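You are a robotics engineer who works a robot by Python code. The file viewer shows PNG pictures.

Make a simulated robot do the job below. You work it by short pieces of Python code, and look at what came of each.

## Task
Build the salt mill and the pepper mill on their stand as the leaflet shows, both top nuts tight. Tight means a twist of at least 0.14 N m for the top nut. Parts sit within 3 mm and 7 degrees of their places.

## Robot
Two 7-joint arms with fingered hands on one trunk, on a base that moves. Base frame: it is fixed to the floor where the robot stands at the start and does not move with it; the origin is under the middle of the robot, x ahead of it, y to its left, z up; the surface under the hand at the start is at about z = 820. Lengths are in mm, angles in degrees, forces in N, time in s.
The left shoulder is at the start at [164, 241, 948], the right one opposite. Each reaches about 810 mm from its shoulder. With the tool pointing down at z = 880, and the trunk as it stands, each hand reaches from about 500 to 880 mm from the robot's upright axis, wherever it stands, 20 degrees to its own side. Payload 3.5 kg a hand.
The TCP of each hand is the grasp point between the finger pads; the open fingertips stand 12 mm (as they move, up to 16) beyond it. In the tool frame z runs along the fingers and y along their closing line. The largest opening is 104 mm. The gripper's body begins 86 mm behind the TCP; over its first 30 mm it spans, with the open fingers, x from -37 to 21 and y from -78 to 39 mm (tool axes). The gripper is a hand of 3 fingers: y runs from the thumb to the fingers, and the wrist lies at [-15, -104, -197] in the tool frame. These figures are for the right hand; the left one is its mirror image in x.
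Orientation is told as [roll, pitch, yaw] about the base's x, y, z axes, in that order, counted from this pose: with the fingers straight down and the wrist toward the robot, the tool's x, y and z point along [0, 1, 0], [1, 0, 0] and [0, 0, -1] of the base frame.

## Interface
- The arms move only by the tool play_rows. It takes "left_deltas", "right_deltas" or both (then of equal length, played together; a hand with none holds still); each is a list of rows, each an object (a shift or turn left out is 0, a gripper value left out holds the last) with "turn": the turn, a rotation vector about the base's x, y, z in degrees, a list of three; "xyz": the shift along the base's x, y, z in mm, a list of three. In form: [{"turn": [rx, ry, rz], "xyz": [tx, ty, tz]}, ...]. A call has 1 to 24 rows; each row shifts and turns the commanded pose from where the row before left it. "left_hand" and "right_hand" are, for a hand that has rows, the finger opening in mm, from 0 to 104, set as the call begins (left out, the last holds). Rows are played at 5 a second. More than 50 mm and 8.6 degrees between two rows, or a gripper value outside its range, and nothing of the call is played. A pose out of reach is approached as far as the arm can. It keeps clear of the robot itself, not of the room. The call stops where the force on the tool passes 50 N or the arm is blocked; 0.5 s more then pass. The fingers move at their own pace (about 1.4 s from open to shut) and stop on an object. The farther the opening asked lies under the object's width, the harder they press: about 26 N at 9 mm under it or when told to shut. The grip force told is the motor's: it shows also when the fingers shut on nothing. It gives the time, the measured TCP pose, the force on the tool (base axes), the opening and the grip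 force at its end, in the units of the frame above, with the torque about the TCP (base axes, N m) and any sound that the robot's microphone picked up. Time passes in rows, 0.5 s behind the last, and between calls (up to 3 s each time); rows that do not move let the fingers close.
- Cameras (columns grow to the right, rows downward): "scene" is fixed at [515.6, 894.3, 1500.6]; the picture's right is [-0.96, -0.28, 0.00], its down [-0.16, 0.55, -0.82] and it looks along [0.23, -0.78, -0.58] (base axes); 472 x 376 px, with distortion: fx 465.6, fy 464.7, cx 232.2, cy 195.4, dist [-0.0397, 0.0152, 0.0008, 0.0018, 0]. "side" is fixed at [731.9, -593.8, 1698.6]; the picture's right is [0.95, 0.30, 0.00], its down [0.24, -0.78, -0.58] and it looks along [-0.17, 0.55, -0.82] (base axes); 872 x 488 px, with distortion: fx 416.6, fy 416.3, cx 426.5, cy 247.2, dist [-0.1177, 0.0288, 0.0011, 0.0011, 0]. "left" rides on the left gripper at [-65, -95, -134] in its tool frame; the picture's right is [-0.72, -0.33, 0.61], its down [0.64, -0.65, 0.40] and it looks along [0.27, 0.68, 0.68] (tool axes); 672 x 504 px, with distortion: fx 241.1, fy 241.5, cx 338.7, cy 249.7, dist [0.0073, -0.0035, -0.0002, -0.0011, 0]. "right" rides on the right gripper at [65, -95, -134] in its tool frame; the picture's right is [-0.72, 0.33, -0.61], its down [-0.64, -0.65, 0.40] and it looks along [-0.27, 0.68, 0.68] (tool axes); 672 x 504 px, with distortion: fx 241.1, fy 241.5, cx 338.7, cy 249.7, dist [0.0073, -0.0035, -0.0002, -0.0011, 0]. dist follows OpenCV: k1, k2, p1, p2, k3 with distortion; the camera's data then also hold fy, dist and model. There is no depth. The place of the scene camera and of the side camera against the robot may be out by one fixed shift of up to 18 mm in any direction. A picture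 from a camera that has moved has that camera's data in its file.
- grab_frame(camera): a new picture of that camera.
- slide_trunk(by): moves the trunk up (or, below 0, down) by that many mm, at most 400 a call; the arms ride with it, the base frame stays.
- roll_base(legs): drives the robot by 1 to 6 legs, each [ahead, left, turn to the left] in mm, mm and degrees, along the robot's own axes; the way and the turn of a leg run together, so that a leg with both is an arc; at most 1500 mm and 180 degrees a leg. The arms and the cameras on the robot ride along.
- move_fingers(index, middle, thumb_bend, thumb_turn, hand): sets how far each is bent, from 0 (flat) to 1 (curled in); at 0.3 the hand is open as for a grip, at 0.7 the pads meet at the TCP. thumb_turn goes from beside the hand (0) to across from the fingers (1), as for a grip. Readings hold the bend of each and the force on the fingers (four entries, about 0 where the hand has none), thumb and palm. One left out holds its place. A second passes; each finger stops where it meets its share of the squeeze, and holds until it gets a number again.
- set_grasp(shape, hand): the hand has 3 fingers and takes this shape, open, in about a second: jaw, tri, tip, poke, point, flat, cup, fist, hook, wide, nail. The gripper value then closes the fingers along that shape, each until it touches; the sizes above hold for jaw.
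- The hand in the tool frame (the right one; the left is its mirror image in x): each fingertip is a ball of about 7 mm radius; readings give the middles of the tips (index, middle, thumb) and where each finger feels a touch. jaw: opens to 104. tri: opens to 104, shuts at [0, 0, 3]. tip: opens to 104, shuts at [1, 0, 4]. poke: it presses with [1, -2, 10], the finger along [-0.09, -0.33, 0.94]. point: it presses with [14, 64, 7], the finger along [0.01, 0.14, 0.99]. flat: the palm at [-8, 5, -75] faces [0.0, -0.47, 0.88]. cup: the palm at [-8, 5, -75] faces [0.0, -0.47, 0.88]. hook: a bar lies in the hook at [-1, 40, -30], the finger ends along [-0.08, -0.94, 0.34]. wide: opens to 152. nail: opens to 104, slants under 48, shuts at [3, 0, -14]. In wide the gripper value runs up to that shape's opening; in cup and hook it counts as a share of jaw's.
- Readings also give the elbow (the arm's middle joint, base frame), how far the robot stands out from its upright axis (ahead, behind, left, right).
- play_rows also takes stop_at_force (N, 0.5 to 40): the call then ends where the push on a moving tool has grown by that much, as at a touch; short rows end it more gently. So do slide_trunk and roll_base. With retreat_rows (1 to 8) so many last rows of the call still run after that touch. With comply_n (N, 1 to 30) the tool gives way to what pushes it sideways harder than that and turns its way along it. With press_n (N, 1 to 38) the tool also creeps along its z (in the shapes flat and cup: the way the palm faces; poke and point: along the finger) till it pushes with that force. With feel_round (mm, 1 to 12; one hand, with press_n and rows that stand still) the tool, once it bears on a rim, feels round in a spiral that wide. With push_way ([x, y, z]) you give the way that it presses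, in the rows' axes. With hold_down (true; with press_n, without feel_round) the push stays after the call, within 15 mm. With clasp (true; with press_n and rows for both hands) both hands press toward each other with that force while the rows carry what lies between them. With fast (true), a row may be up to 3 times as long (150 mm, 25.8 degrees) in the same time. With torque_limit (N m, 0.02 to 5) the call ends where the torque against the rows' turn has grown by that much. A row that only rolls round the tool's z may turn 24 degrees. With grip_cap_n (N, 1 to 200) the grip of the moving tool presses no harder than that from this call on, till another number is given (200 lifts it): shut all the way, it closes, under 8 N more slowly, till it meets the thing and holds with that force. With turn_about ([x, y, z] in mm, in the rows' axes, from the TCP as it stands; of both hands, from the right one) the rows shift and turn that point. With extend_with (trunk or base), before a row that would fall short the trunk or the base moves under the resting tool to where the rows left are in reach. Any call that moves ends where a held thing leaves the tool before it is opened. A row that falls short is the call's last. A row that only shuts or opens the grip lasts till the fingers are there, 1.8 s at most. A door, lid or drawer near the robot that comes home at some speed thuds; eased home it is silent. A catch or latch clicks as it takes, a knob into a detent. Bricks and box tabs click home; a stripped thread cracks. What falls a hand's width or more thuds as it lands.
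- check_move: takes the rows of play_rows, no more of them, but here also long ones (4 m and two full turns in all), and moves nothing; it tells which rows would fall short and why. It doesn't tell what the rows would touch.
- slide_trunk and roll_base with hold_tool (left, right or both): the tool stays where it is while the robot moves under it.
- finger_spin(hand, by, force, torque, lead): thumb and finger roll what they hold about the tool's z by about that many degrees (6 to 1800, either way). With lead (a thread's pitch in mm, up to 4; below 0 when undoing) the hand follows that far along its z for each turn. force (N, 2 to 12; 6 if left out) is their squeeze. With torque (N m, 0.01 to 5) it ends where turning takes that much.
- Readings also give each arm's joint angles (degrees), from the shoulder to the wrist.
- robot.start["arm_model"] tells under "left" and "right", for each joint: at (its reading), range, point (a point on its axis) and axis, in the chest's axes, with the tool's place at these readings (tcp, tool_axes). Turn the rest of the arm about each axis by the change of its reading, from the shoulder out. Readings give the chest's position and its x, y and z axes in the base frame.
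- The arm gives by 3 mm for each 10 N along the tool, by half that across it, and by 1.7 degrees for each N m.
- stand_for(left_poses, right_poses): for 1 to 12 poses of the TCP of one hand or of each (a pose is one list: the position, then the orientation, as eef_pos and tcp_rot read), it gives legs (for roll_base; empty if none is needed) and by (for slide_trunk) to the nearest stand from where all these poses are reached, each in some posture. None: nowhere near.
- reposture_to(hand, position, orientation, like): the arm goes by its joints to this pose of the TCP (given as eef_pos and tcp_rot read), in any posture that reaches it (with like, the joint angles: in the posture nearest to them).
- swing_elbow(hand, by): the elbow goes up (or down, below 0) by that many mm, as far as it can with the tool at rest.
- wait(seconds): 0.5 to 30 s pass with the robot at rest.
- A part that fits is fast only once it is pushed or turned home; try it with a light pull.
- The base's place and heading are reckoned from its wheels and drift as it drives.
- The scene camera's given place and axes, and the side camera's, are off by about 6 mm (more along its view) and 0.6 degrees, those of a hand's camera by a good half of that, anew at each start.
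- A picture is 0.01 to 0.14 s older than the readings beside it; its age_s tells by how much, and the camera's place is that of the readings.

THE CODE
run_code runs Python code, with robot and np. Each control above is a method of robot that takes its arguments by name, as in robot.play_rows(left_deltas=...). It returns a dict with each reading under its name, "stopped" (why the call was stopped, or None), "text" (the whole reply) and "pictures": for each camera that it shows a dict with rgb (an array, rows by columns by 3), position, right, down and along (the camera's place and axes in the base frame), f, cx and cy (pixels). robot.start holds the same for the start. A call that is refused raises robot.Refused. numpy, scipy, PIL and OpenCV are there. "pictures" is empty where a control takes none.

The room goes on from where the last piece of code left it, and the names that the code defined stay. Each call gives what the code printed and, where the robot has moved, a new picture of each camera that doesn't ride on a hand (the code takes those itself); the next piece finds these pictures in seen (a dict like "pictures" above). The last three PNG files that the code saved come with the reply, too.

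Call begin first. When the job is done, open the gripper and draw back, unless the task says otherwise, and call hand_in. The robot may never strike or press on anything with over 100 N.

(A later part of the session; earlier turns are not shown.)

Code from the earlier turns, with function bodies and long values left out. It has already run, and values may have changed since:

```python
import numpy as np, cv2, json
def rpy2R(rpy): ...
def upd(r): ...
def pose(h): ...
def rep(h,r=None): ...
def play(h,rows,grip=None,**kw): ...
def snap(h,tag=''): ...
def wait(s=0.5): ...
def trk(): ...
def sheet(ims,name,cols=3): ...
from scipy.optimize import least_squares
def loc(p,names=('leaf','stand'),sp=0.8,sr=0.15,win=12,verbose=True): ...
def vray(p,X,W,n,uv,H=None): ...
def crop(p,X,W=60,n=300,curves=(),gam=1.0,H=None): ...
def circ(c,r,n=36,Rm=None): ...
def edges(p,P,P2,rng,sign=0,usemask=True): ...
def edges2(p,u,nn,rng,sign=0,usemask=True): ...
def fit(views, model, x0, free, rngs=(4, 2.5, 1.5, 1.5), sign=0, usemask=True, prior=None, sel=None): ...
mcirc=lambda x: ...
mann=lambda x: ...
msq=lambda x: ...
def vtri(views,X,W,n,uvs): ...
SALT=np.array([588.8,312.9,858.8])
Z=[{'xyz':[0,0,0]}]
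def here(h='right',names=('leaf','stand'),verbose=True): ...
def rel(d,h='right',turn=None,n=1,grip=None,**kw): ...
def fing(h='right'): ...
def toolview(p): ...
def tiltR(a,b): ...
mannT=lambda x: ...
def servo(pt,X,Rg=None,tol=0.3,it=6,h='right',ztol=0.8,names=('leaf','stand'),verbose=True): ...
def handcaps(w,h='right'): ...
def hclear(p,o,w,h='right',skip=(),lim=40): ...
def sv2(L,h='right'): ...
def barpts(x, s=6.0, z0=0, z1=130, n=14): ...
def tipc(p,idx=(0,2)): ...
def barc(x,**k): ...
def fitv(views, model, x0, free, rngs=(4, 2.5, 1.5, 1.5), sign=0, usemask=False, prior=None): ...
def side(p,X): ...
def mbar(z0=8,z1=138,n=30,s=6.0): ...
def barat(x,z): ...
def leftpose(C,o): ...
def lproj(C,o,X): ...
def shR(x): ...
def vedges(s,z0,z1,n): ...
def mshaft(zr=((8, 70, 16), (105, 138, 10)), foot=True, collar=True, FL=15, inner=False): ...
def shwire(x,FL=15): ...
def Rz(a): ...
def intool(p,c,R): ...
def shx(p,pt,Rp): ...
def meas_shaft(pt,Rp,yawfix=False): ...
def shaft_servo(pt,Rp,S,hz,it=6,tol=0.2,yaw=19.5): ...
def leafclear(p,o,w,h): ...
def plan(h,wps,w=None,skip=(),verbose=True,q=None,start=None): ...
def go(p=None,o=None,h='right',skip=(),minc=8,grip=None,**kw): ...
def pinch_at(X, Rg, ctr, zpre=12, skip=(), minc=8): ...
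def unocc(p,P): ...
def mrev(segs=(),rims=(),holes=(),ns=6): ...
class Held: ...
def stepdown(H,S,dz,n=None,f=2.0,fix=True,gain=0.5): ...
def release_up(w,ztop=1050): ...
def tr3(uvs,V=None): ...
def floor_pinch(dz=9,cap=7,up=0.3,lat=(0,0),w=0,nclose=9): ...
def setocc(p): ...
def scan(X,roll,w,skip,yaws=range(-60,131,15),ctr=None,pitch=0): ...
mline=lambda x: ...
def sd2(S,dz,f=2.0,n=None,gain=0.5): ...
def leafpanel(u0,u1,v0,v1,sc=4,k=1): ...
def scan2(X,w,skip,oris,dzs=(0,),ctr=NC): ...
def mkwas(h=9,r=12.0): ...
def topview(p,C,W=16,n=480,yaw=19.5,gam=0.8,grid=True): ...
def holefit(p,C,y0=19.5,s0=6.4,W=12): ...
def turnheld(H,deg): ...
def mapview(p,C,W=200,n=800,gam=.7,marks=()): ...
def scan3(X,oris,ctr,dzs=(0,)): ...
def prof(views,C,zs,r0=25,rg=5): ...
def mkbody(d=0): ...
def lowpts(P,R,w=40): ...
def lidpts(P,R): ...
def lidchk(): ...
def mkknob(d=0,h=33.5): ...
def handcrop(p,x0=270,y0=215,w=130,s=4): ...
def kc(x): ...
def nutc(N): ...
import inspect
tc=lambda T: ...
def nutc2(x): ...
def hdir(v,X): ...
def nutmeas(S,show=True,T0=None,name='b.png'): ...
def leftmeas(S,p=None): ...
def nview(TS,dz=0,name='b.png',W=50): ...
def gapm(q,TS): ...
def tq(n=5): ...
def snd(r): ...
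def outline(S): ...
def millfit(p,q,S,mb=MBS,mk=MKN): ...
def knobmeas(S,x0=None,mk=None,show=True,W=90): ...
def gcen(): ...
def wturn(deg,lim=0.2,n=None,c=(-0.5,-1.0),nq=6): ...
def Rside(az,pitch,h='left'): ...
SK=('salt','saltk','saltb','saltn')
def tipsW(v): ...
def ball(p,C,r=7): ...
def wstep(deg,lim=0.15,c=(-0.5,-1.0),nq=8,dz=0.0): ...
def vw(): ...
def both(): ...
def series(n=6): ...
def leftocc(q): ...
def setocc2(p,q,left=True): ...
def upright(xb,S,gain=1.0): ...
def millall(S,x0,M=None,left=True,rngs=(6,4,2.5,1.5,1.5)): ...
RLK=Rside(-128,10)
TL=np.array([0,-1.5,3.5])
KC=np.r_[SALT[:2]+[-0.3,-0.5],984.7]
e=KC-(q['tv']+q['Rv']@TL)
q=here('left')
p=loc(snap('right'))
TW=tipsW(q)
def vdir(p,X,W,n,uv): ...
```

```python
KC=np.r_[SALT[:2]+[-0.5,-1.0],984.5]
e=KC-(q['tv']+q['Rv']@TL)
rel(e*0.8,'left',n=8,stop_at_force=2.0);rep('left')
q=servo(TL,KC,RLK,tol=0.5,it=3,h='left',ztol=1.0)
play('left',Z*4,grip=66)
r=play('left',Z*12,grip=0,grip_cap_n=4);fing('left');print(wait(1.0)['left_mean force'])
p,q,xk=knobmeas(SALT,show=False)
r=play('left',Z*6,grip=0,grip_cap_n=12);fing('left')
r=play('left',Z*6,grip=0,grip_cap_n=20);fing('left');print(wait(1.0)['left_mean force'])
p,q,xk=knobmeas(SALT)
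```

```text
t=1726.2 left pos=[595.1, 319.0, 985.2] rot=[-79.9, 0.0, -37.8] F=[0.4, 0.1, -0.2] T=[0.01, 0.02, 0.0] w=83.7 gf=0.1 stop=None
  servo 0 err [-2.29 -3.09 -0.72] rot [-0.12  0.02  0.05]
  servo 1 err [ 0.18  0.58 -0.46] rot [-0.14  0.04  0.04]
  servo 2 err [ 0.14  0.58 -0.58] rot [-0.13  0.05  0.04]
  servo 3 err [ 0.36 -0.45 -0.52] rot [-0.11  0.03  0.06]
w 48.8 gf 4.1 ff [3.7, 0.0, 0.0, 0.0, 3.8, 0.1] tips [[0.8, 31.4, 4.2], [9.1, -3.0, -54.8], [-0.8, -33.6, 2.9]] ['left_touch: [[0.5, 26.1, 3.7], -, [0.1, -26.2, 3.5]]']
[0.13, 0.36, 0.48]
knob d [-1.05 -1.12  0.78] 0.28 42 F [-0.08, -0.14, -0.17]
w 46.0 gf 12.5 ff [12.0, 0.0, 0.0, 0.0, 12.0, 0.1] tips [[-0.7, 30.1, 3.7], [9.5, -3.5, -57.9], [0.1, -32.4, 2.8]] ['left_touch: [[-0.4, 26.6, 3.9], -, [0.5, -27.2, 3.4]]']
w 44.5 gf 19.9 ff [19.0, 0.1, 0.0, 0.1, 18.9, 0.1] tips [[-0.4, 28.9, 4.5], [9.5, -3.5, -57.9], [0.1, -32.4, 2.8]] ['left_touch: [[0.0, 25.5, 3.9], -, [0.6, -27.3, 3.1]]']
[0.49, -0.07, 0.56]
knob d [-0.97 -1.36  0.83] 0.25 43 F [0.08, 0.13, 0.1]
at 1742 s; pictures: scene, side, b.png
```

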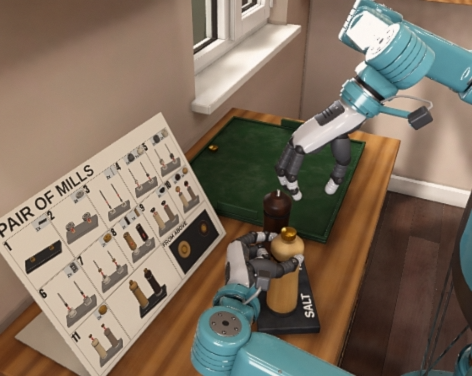

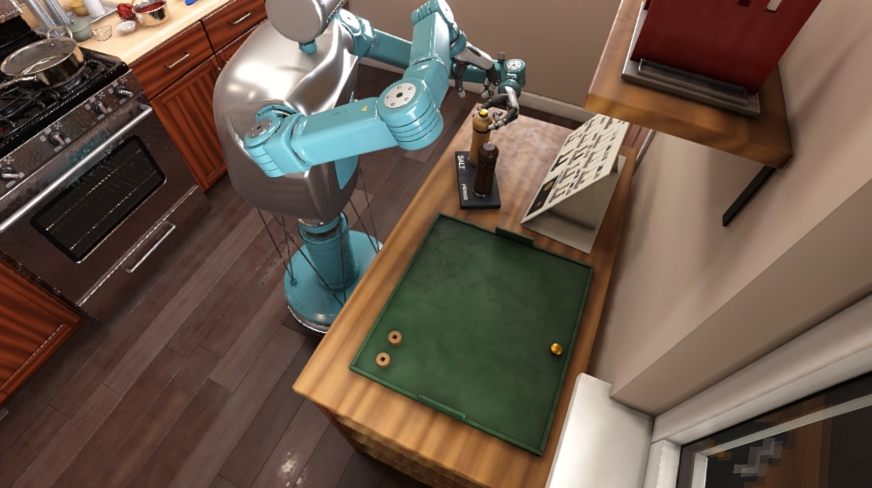

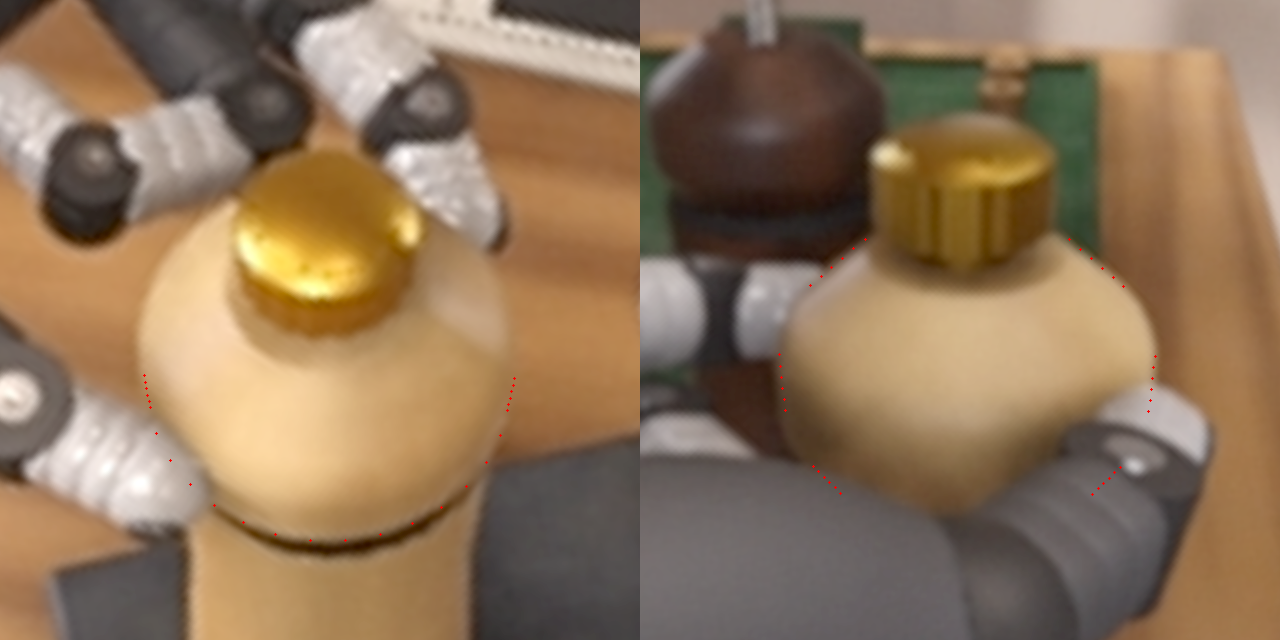

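```python
MN3=mrev(segs=[(11.9,-10,11.9,0,'rl')],rims=[(11.9,-10.3,'front','lr'),(11.9,0,'back','r')])
def nutfit(x0,show=True,name='b.png'):
    wait(0.5);p,q=both();setocc(p);x,e,n=fitv([p,q],MN3,np.r_[x0[:2],1018.6,0,0,0],[0,1,2],rngs=(3,2,1.5,1.5),prior=[.02,.02,.3]);print('nut',x[:3],e,n,'in tool',p['Rv'].T@(x[:3]-[0,0,5.2]-p['tv']))
    if show: sheet([crop(v,x[:3]-[0,0,5],50,640,[MN3(x,v,x)[0]],gam=.7) for v in (p,q)],name,2)
    return p,q,x
p,q,xn=nutfit(SALT[:2]+[-1,-1.3],name='a.png')
upd(robot.set_grasp(shape='tip',hand='right'));play('right',Z*5,grip=36,grip_cap_n=200)
R35=rpy2R([0,0,35]);TP=np.array([0.2,0.8,3.5])
go([588,312,1052],R35,skip=SK,step=12,astep=4)
G=np.r_[xn[:2],1013.4]
p=servo(TP,G+[0,0,14],R35,tol=0.6,it=3)
rel([0,0,-14],n=7,stop_at_force=2.0);rep('right')
p=servo(TP,G,R35,tol=0.35,it=4,ztol=0.5);fing()
p,q,xn=nutfit(xn)
```

```text
nut [ 588.81  312.22 1018.54] 0.14 55 in tool [14.49 36.12 72.58]
go right [588.6, 312.1, 1050.1] [-0.3, -0.2, 34.8] F=[-0.1, 0.1, 0.5] clr=88 elbow=[528.2, -36.8, 1217.8] w=36.7
  servo 0 err [ -0.55  -0.82 -19.48] rot [0.14 0.49 0.26]
  servo 1 err [ 0.31 -0.34 -0.92] rot [-0.18 -0.19 -0.25]
  servo 2 err [ 0.3  -0.36 -0.06] rot [-0.19 -0.22 -0.25]
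t=1751.7 right pos=[588.5, 313.0, 1018.0] rot=[0.4, 0.2, 35.2] F=[-0.9, -0.3, -0.2] T=[0.03, 0.0, -0.01] w=36.7 gf=0.1 stop=None
  servo 0 err [-0.25 -0.11 -0.17] rot [-0.18 -0.2  -0.23]
w 36.7 gf 0.1 ff [0.0, 0.0, 0.0, 0.0, 0.0, 0.0] tips [[0.4, 24.9, 3.5], [-9.2, -3.5, -46.9], [0.2, -26.2, 2.3]] ['left_touch: [[-0.2, 25.8, 3.5], -, [0.3, -27.5, 2.2]]']
nut [ 588.85  311.77 1018.73] 0.36 55 in tool [-0.15  0.29  3.59]
at 1753 s; pictures: scene, side, a.png, b.png
```

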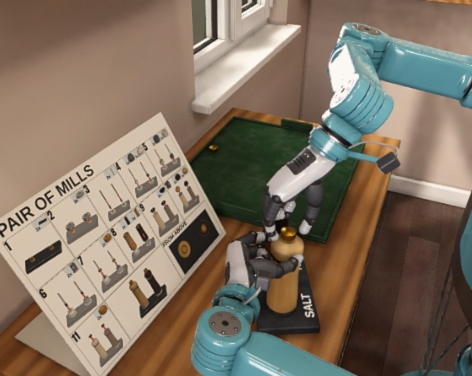

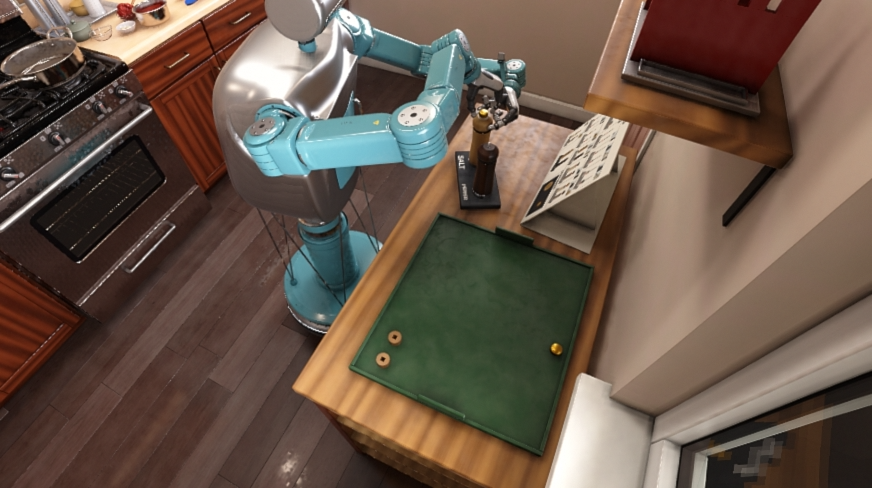

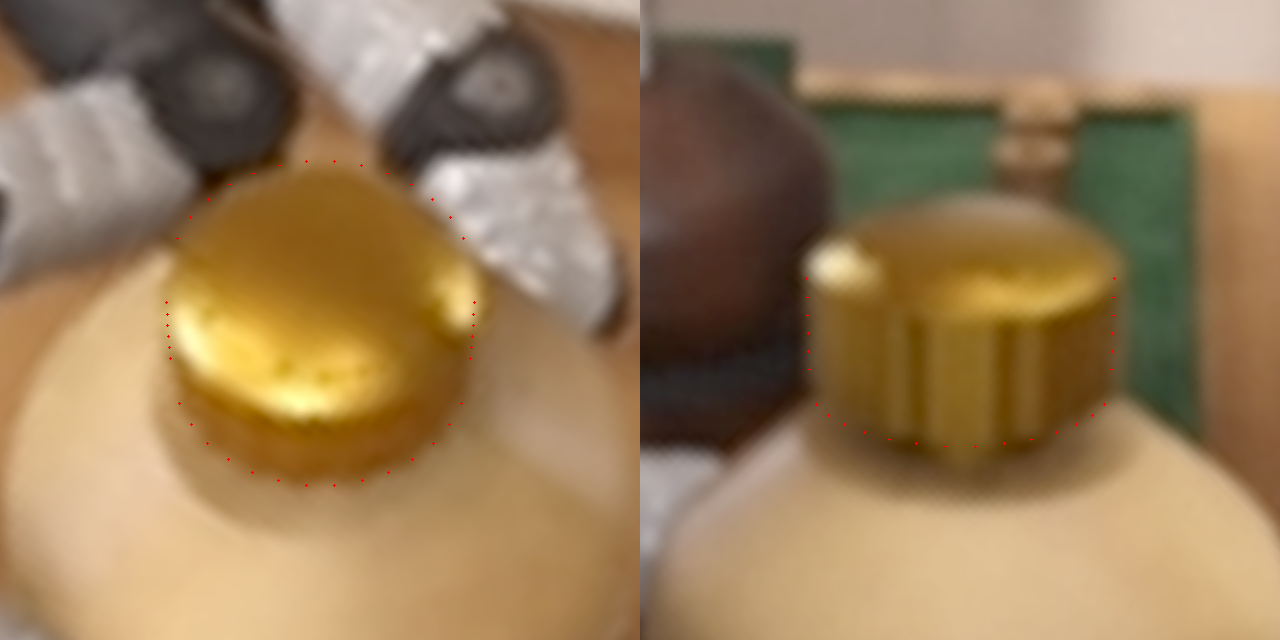

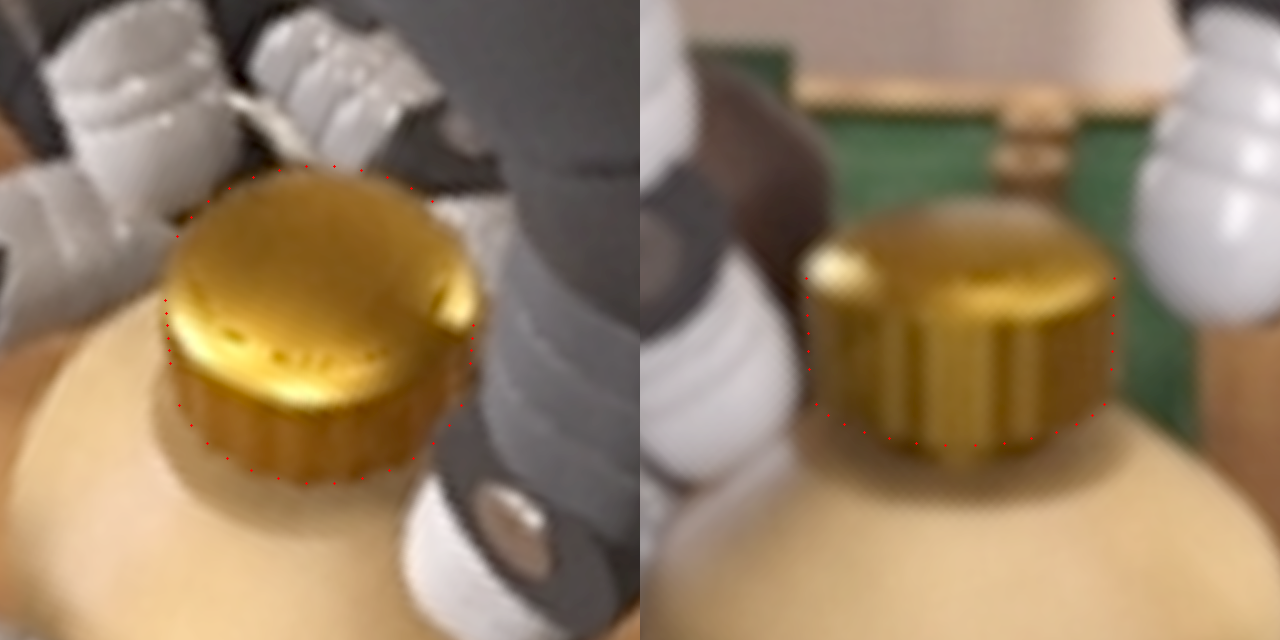

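```python
rel(-0.7*R35[:,0]);QA=q
r=upd(robot.finger_spin(hand='right',by=45,force=12,torque=0.2));print(r['stopped'],'|',r['text'][:200],'...',r['text'][-260:]);rep('right');rep('left');fing();fing('left')
p,q,xn=nutfit(xn)
sheet([crop(v,SALT+[0,0,80],240,800,outline(SALT),gam=.8) for v in (p,q)],'a.png',2)
```

```text
None | t: 1762.7
left_eef_pos: [591.9, 317.1, 984.1]
left_tcp_rot: [-79.9, 0.0, -37.8]
left_force: [-0.7, 0.5, 0.5]
left_mean force: [-0.39, -0.26, 0.14]
left_ft_torque: [0.04, -0.01, 0.0]
left_grip_width: 4 ... : [-234.0, 520.0]
robot x, y, heading: [113.4, 134.8, 10.2]
stands out: [627.0, 240.0, 447.0, 307.0]
chest position: [180.7, 147.9, 1141.4]
chest axes: [[0.9677, 0.1712, -0.185], [-0.1742, 0.9847, 0.0], [0.1821, 0.0322, 0.9827]]
fingers rolled: 48.0
strokes: 3
t=1762.7 right pos=[589.0, 311.0, 1017.6] rot=[0.4, 0.2, 35.3] F=[-0.6, -0.4, 0.4] T=[0.04, 0.0, 0.0] w=26.0 gf=0.0 stop=None
t=1762.7 left pos=[591.9, 317.1, 984.1] rot=[-79.9, 0.0, -37.8] F=[-0.7, 0.5, 0.5] T=[0.04, -0.01, 0.0] w=44.0 gf=19.8 stop=None
w 26.0 gf 0.0 ff [0.0, 0.0, 0.0, 0.0, 0.0, 0.2] tips [[7.1, 19.9, 3.8], [-8.8, -2.5, -50.4], [-8.0, -19.3, 3.0]] ['left_touch: [[-0.6, 25.2, 4.3], -, [-0.5, -28.3, 3.1]]']
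w 44.0 gf 19.8 ff [20.3, 0.0, 0.1, 0.0, 20.3, 0.1] tips [[0.2, 28.9, 4.9], [9.5, -3.5, -57.9], [0.1, -32.4, 2.8]] ['left_touch: [[-0.6, 25.2, 4.3], -, [-0.5, -28.3, 3.1]]']
nut [ 588.94  312.25 1018.59] 0.32 44 in tool [1.25 0.84 4.44]
at 1763 s; pictures: scene, side, b.png, a.png
```

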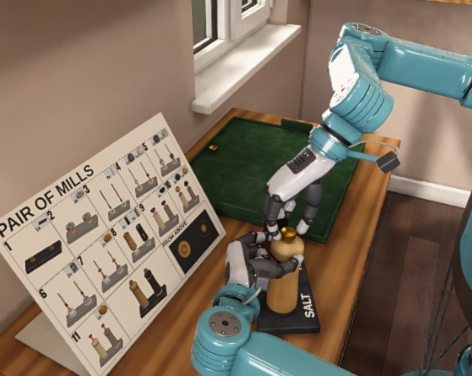

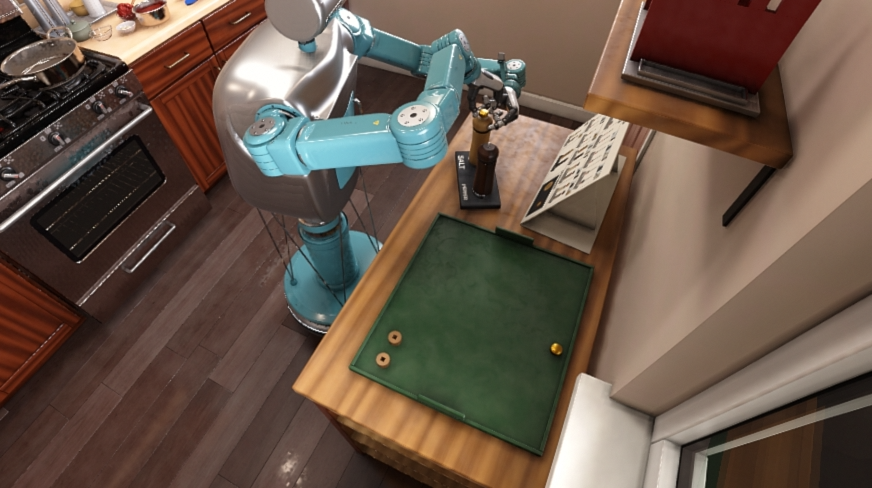

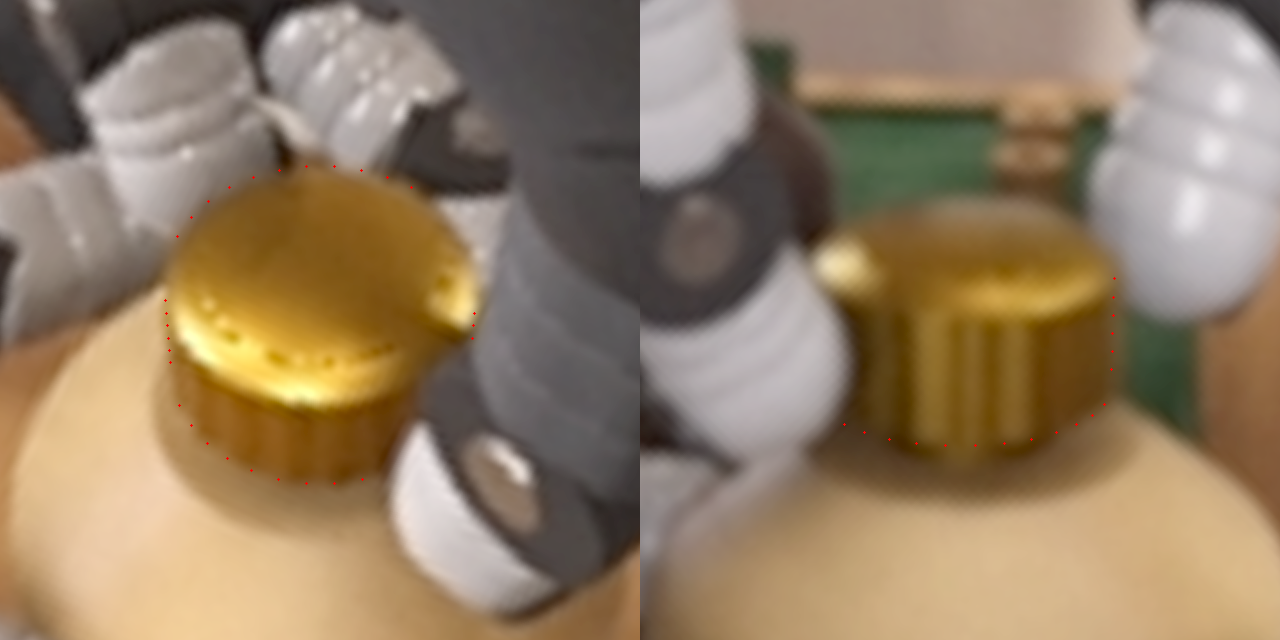

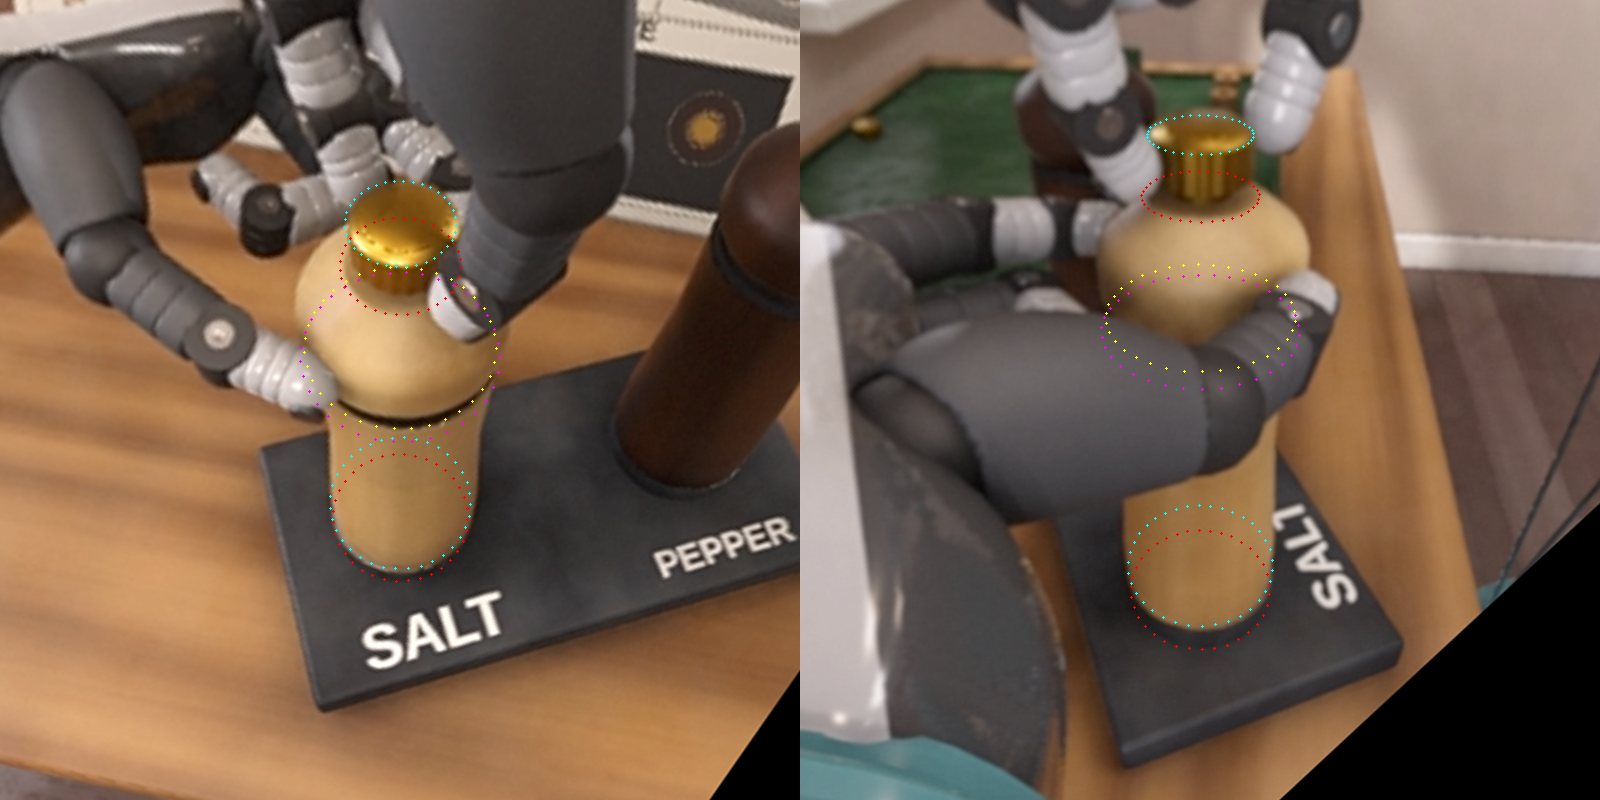

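```python
QB=q
r=upd(robot.finger_spin(hand='right',by=180,force=12,torque=0.2,lead=0.1));print(r['stopped'],'|',r['text'][:100],'...',r['text'][-160:],snd(r));rep('right');rep('left');fing();fing('left')
p,q,xn=nutfit(xn)
sheet([crop(v,xn[:3]-[0,0,12],50,600,gam=.7) for v in (QA,QB,q)],'a.png',3)
```

```text
None | t: 1780.4
left_eef_pos: [591.9, 317.1, 984.0]
left_tcp_rot: [-79.9, 0.0, -37.8]
left_force: [-0.5, 0 ... chest position: [180.7, 147.9, 1141.4]
chest axes: [[0.9677, 0.1712, -0.185], [-0.1742, 0.9847, 0.0], [0.1821, 0.0322, 0.9827]]
fingers rolled: 185.0
strokes: 7 []
t=1780.4 right pos=[589.0, 311.0, 1017.7] rot=[0.4, 0.2, 35.3] F=[0.2, 0.8, 0.0] T=[-0.01, -0.01, -0.02] w=25.1 gf=0.1 stop=None
t=1780.4 left pos=[591.9, 317.1, 984.0] rot=[-79.9, 0.0, -37.8] F=[-0.5, 0.4, -0.6] T=[0.0, 0.02, 0.03] w=39.4 gf=20.2 stop=None
w 25.1 gf 0.1 ff [0.1, 0.0, 0.0, 0.1, 0.0, 0.0] tips [[7.9, 18.7, 3.2], [-7.8, -4.4, -51.0], [-6.7, -19.1, 2.8]] ['left_touch: [[-1.2, 25.3, 4.5], -, [0.1, -27.4, 2.5]]']
w 39.4 gf 20.2 ff [21.0, 0.0, 0.0, 0.1, 20.8, 0.0] tips [[-0.9, 26.9, 4.0], [9.5, -3.5, -57.9], [0.3, -30.8, 3.6]] ['left_touch: [[-1.2, 25.3, 4.5], -, [0.1, -27.4, 2.5]]']
nut [ 588.7   312.04 1017.66] 0.35 38 in tool [1.21 0.52 5.38]
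at 1781 s; pictures: scene, side, b.png, a.png
```

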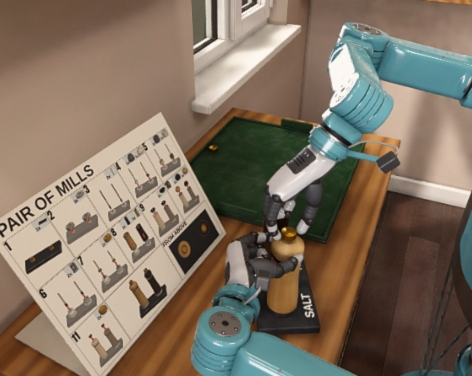

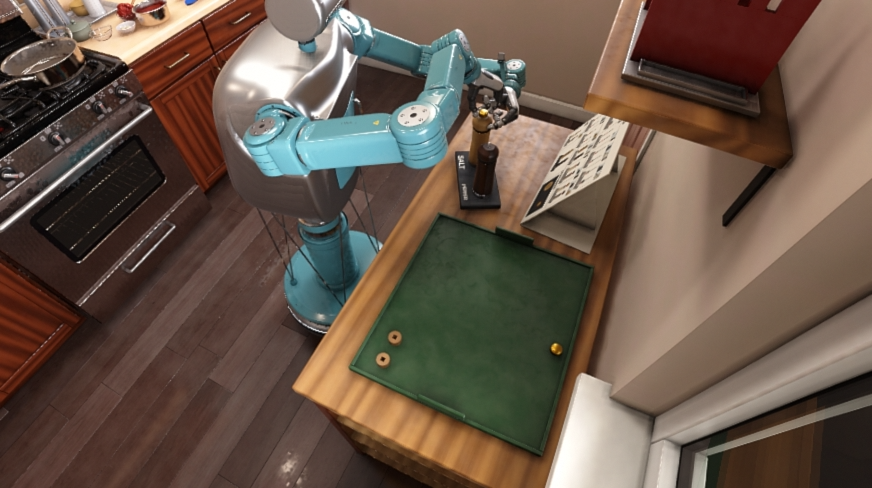

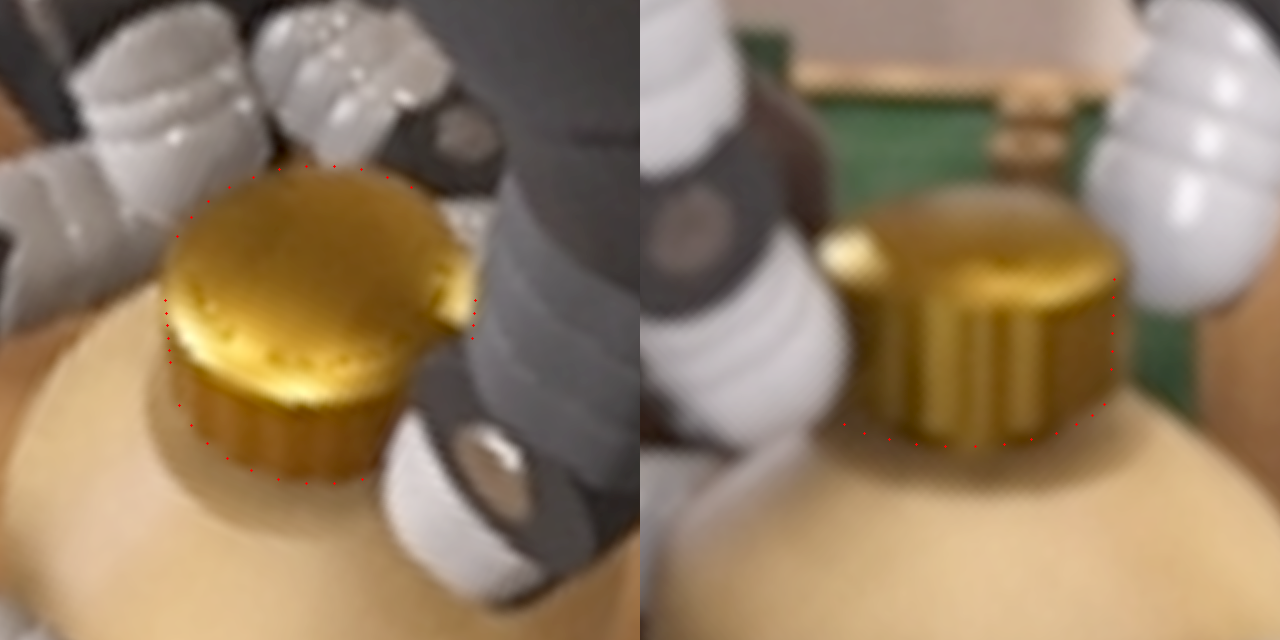

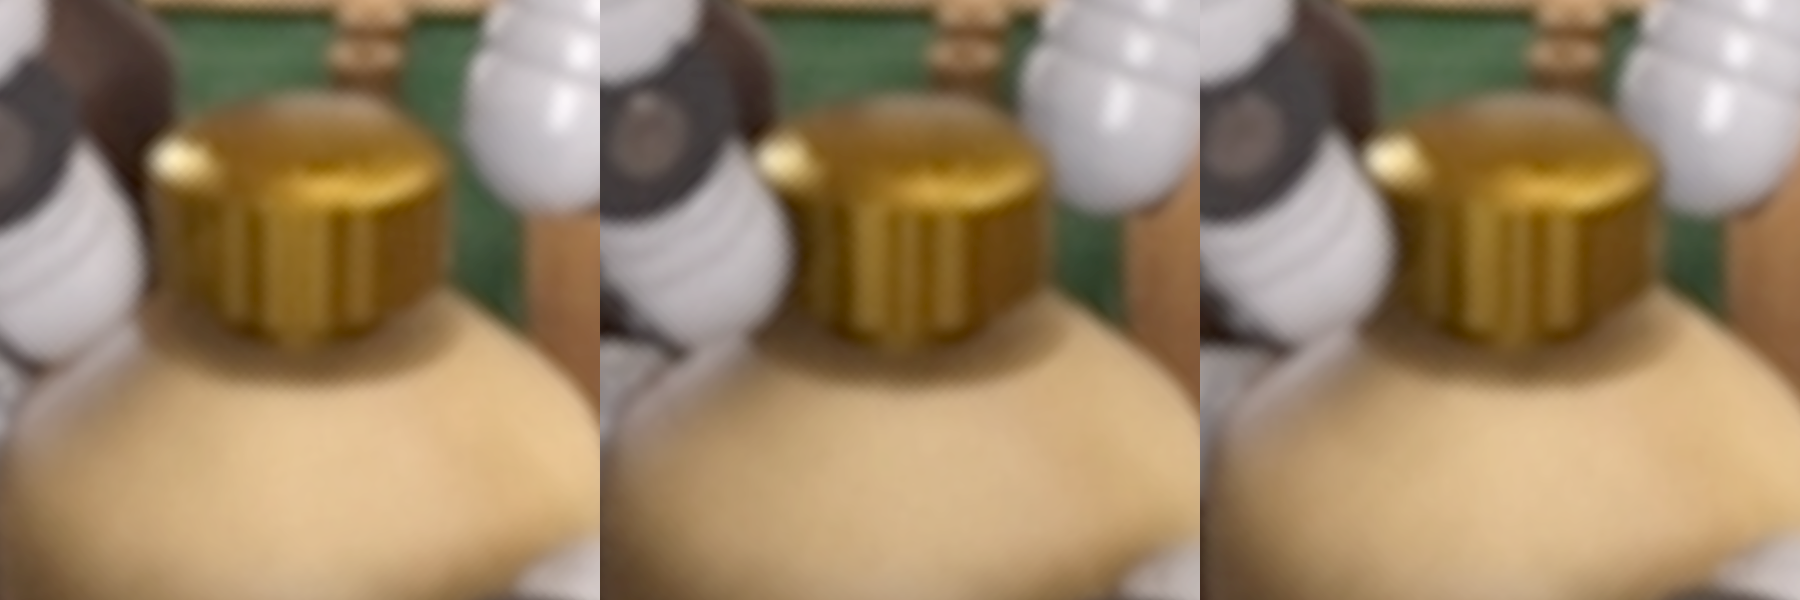

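```python
play('right',Z*4,grip=40);rel([0,0,30],n=5)
upd(robot.set_grasp(shape='tri',hand='right'));play('right',Z*6,grip=38,grip_cap_n=5)
R45=rpy2R([0,0,45]);GT=np.array([0.3,-1.0,3.7])
G=np.r_[588.8,312.2,1013.2]
p=servo(GT,G+[0,0,14],R45,tol=0.6,it=3)
rel([0,0,-14],n=7,stop_at_force=2.0);rep('right')
p=servo(GT,G,R45,tol=0.35,it=4,ztol=0.5);fing()
p,q,xn=nutfit(xn);fing('left')
```

```text
servo 0 err [  0.91   1.47 -16.57] rot [-0.2  -0.25  9.74]
  servo 1 err [ 0.22 -0.74  0.52] rot [0.42 0.03 0.16]
  servo 2 err [-0.17  0.27  0.49] rot [ 0.43 -0.    0.19]
t=1792.3 right pos=[589.9, 311.3, 1015.8] rot=[-0.2, 0.3, 44.8] F=[-0.5, 0.4, -0.2] T=[0.0, 0.02, 0.0] w=39.5 gf=0.1 stop=None
  servo 0 err [-0.32  0.7  -0.06] rot [0.34 0.03 0.14]
  servo 1 err [-0.23 -0.37 -0.26] rot [ 0.37 -0.05  0.15]
  servo 2 err [-0.18 -0.33 -0.09] rot [ 0.36 -0.    0.15]
  servo 3 err [-0.22 -0.34 -0.16] rot [ 0.37 -0.02  0.15]
  servo 4 err [-0.22 -0.34 -0.15] rot [ 0.37 -0.02  0.15]
w 39.5 gf 0.0 ff [0.0, 0.0, 0.0, 0.0, 0.1, 0.1] tips [[7.9, 26.0, 4.7], [-8.9, 26.4, 4.5], [-0.7, -27.2, 3.4]] ['left_touch: [[-0.1, 25.2, 4.0], -, [0.0, -27.9, 2.6]]']
nut [ 588.36  312.42 1017.91] 0.29 48 in tool [ 0.66 -1.52  4.28]
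w 39.3 gf 20.5 ff [20.8, 0.0, 0.0, 0.1, 20.6, 0.0] tips [[0.0, 27.0, 3.6], [9.5, -3.5, -57.9], [-0.1, -30.8, 3.3]] ['left_touch: [[-0.3, 25.1, 4.2], -, [0.2, -27.4, 3.2]]']
at 1797 s; pictures: scene, side, b.png
```

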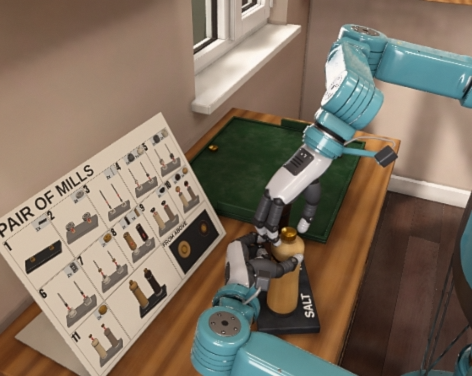

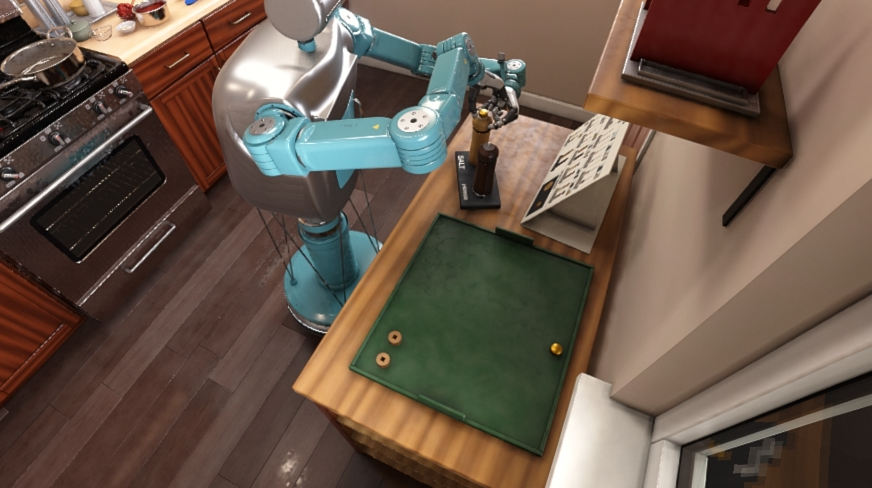

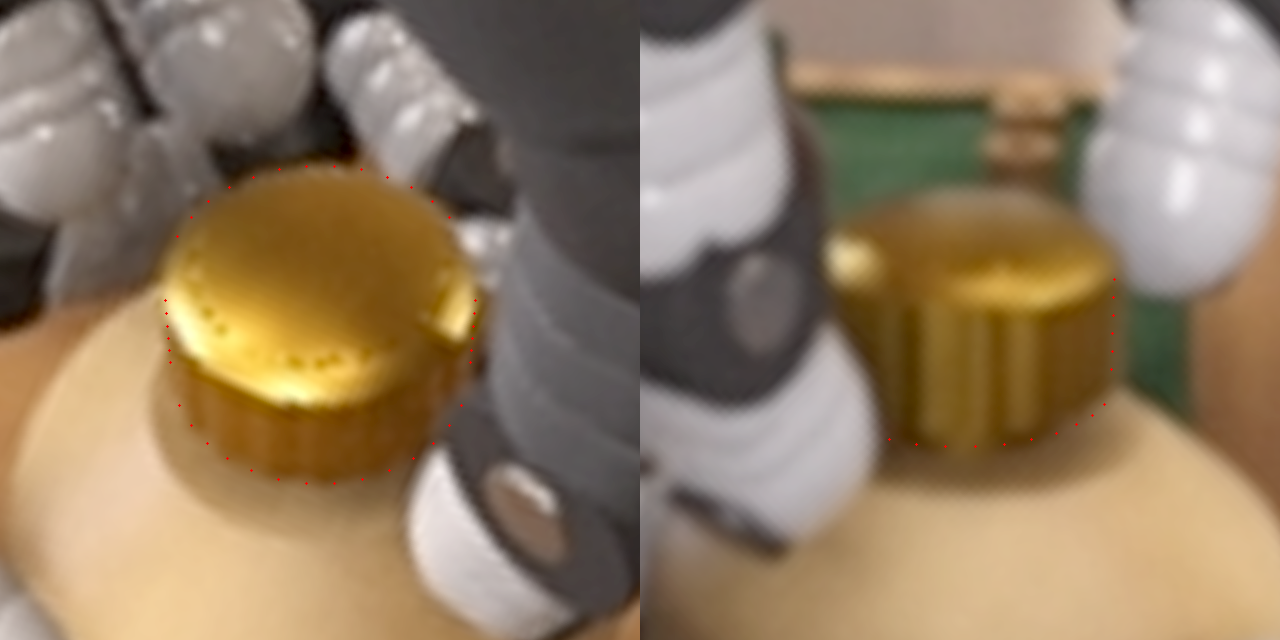

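```python
def cen(t):
    t=np.array(t,float);return least_squares(lambda c:np.linalg.norm(t[:,:2]-c,axis=1)-11.3,[0,0]).x
def tighten(nmax=8,deg=4.5,goal=0.205,cap=24,c=(0,-0.5),nq=3,xmin=-3.6):
    play('right',Z*10,grip=0,grip_cap_n=5);play('right',Z*4,grip=0,grip_cap_n=14);play('right',Z*4,grip=0,grip_cap_n=cap);fing()
    best=0;sh=np.zeros(3);log=[]
    for k in range(nmax):
        R=pose('right')[1];v=R@np.array([c[0],c[1],0]);n=3
        rs=[play('right',[{'turn':[0,0,-deg/n],'xyz':(sh/n).tolist()}]*n,turn_about=v.tolist(),torque_limit=0.2)];s=rs[0]['stopped']
        for j in range(nq):
            t=rs[-1].get('right_touch')
            if not t or any(a is None for a in t):break
            rs.append(wait(0.5))
        tz=[r['right_ft_torque'][2] for r in rs];F=np.mean([r['right_force'] for r in rs],0);r=rs[-1];R=pose('right')[1]
        ts=[x['right_touch'] for x in rs if x.get('right_touch') and all(a is not None for a in x['right_touch'])]
        ok=len(ts)==len(rs);cc=cen(np.mean(ts,0)) if ts else None
        print('yaw',r['right_tcp_rot'][2],'z',r['right_eef_pos'][2],'Tz',tz,'mean %.3f'%np.mean(tz),'Ftool',np.round(R.T@F,1),'LTz %.3f'%np.mean([x['left_ft_torque'][2] for x in rs]),'ff',[r['right_finger forces'][i] for i in (0,1,4)],'nut',None if cc is None else np.round(cc,1),np.round(np.mean(ts,0),1).tolist() if ts else None,s,sum([snd(x) for x in rs],[]))
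        log.append(np.mean(tz))
        if s or not ok or np.mean(tz)>goal or cc[0]<xmin or r['right_finger forces'][0]<2.5:break
        sh=R[:,0]*np.clip(0.4*(cc[0]+0.5),-0.8,0.5)*(abs(cc[0]+0.5)>1.0)
        if F[2]>2.5: sh=sh+[0,0,0.3]
        elif F[2]<-1: sh=sh-[0,0,0.3]
    play('right',Z*2,grip=0,grip_cap_n=10);play('right',Z*5,grip=38);return log
log=tighten()
p,q,xn=nutfit(xn);fing('left')
sheet([crop(v,SALT+[0,0,80],240,800,outline(SALT),gam=.8) for v in (p,q)],'a.png',2)
```

```text
w 13.1 gf 24.5 ff [12.2, 14.0, 0.0, 0.0, 22.3, 0.0] tips [[9.0, 11.7, 3.5], [-7.4, 12.2, 3.8], [0.0, -18.1, 2.8]] ['left_touch: [[-0.1, 25.2, 4.4], -, [-0.1, -28.2, 2.9]]', 'right_touch: [[6.1, 8.7, 4.6], [-5.6, 9.1, 3.8], [-1.1, -12.8, 2.9]]']
yaw 40.6 z 1016.7 Tz [0.01, 0.0, -0.01, 0.03] mean 0.007 Ftool [ 0.7  0.2 -0.1] LTz 0.010 ff [12.3, 14.1, 22.2] nut [-0.1 -1. ] [[5.8, 9.0, 3.8], [-5.8, 9.2, 4.0], [-0.1, -13.0, 3.2]] None []
yaw 36.4 z 1016.7 Tz [0.06, 0.1, 0.11, 0.07] mean 0.085 Ftool [0.4 0.6 0.1] LTz 0.010 ff [12.5, 13.5, 21.3] nut [-0.  -0.8] [[6.6, 9.0, 4.0], [-6.2, 9.4, 4.0], [-0.2, -13.0, 3.0]] None []
yaw 31.9 z 1016.7 Tz [0.13, 0.18, 0.17, 0.2] mean 0.170 Ftool [ 1.6  0.3 -0.2] LTz -0.003 ff [11.4, 11.2, 20.7] nut [-1.  -1.3] [[5.8, 8.2, 4.0], [-7.2, 8.9, 4.0], [0.1, -13.4, 3.0]] None []
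yaw 27.2 z 1016.5 Tz [0.17, 0.16, 0.16, 0.15] mean 0.160 Ftool [ 2.2  0.3 -0.3] LTz -0.007 ff [13.0, 12.5, 21.5] nut [-0.5 -1.1] [[5.8, 8.7, 4.0], [-7.1, 8.7, 4.2], [0.7, -13.2, 2.8]] None []
yaw 22.8 z 1016.5 Tz [0.13, 0.12, 0.19, 0.15] mean 0.147 Ftool [1.1 0.9 0. ] LTz 0.005 ff [14.7, 12.9, 21.5] nut [-0.4 -0.6] [[7.3, 8.2, 4.2], [-7.1, 9.1, 3.9], [-0.1, -12.6, 1.8]] None []
yaw 18.1 z 1016.6 Tz [0.17, 0.1, 0.09, 0.04] mean 0.100 Ftool [ 1.7  0.7 -0.1] LTz 0.007 ff [11.0, 14.1, 21.7] nut [-1.5 -1.1] [[6.3, 7.4, 4.0], [-8.2, 9.2, 4.0], [2.6, -12.8, 2.9]] None []
yaw 13.5 z 1016.6 Tz [0.06, 0.09, 0.01, 0.03] mean 0.048 Ftool [ 2.2  0.  -0. ] LTz 0.007 ff [9.7, 15.8, 23.6] nut [-1.5 -1. ] [[7.3, 6.5, 3.7], [-7.8, 8.8, 4.1], [-0.0, -12.7, 2.8]] None []
yaw 9.1 z 1017.1 Tz [0.07, 0.05, 0.03, 0.03] mean 0.045 Ftool [ 3.3  0.1 -0.1] LTz 0.000 ff [10.8, 17.4, 23.7] nut [-2.6 -0.4] [[6.8, 6.1, 3.0], [-7.8, 10.0, 3.9], [-0.9, -12.0, 2.9]] None []
nut [ 589.13  311.35 1018.66] 0.27 61 in tool [0.72 0.14 3.57]
w 38.8 gf 20.3 ff [21.1, 0.0, 0.1, 0.0, 21.1, 0.0] tips [[-0.4, 27.4, 3.8], [9.5, -3.5, -57.9], [-0.1, -29.7, 2.7]] ['left_touch: [[-0.5, 26.3, 4.2], -, [0.2, -27.6, 3.0]]']
at 1824 s; pictures: scene, side, b.png, a.png
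```

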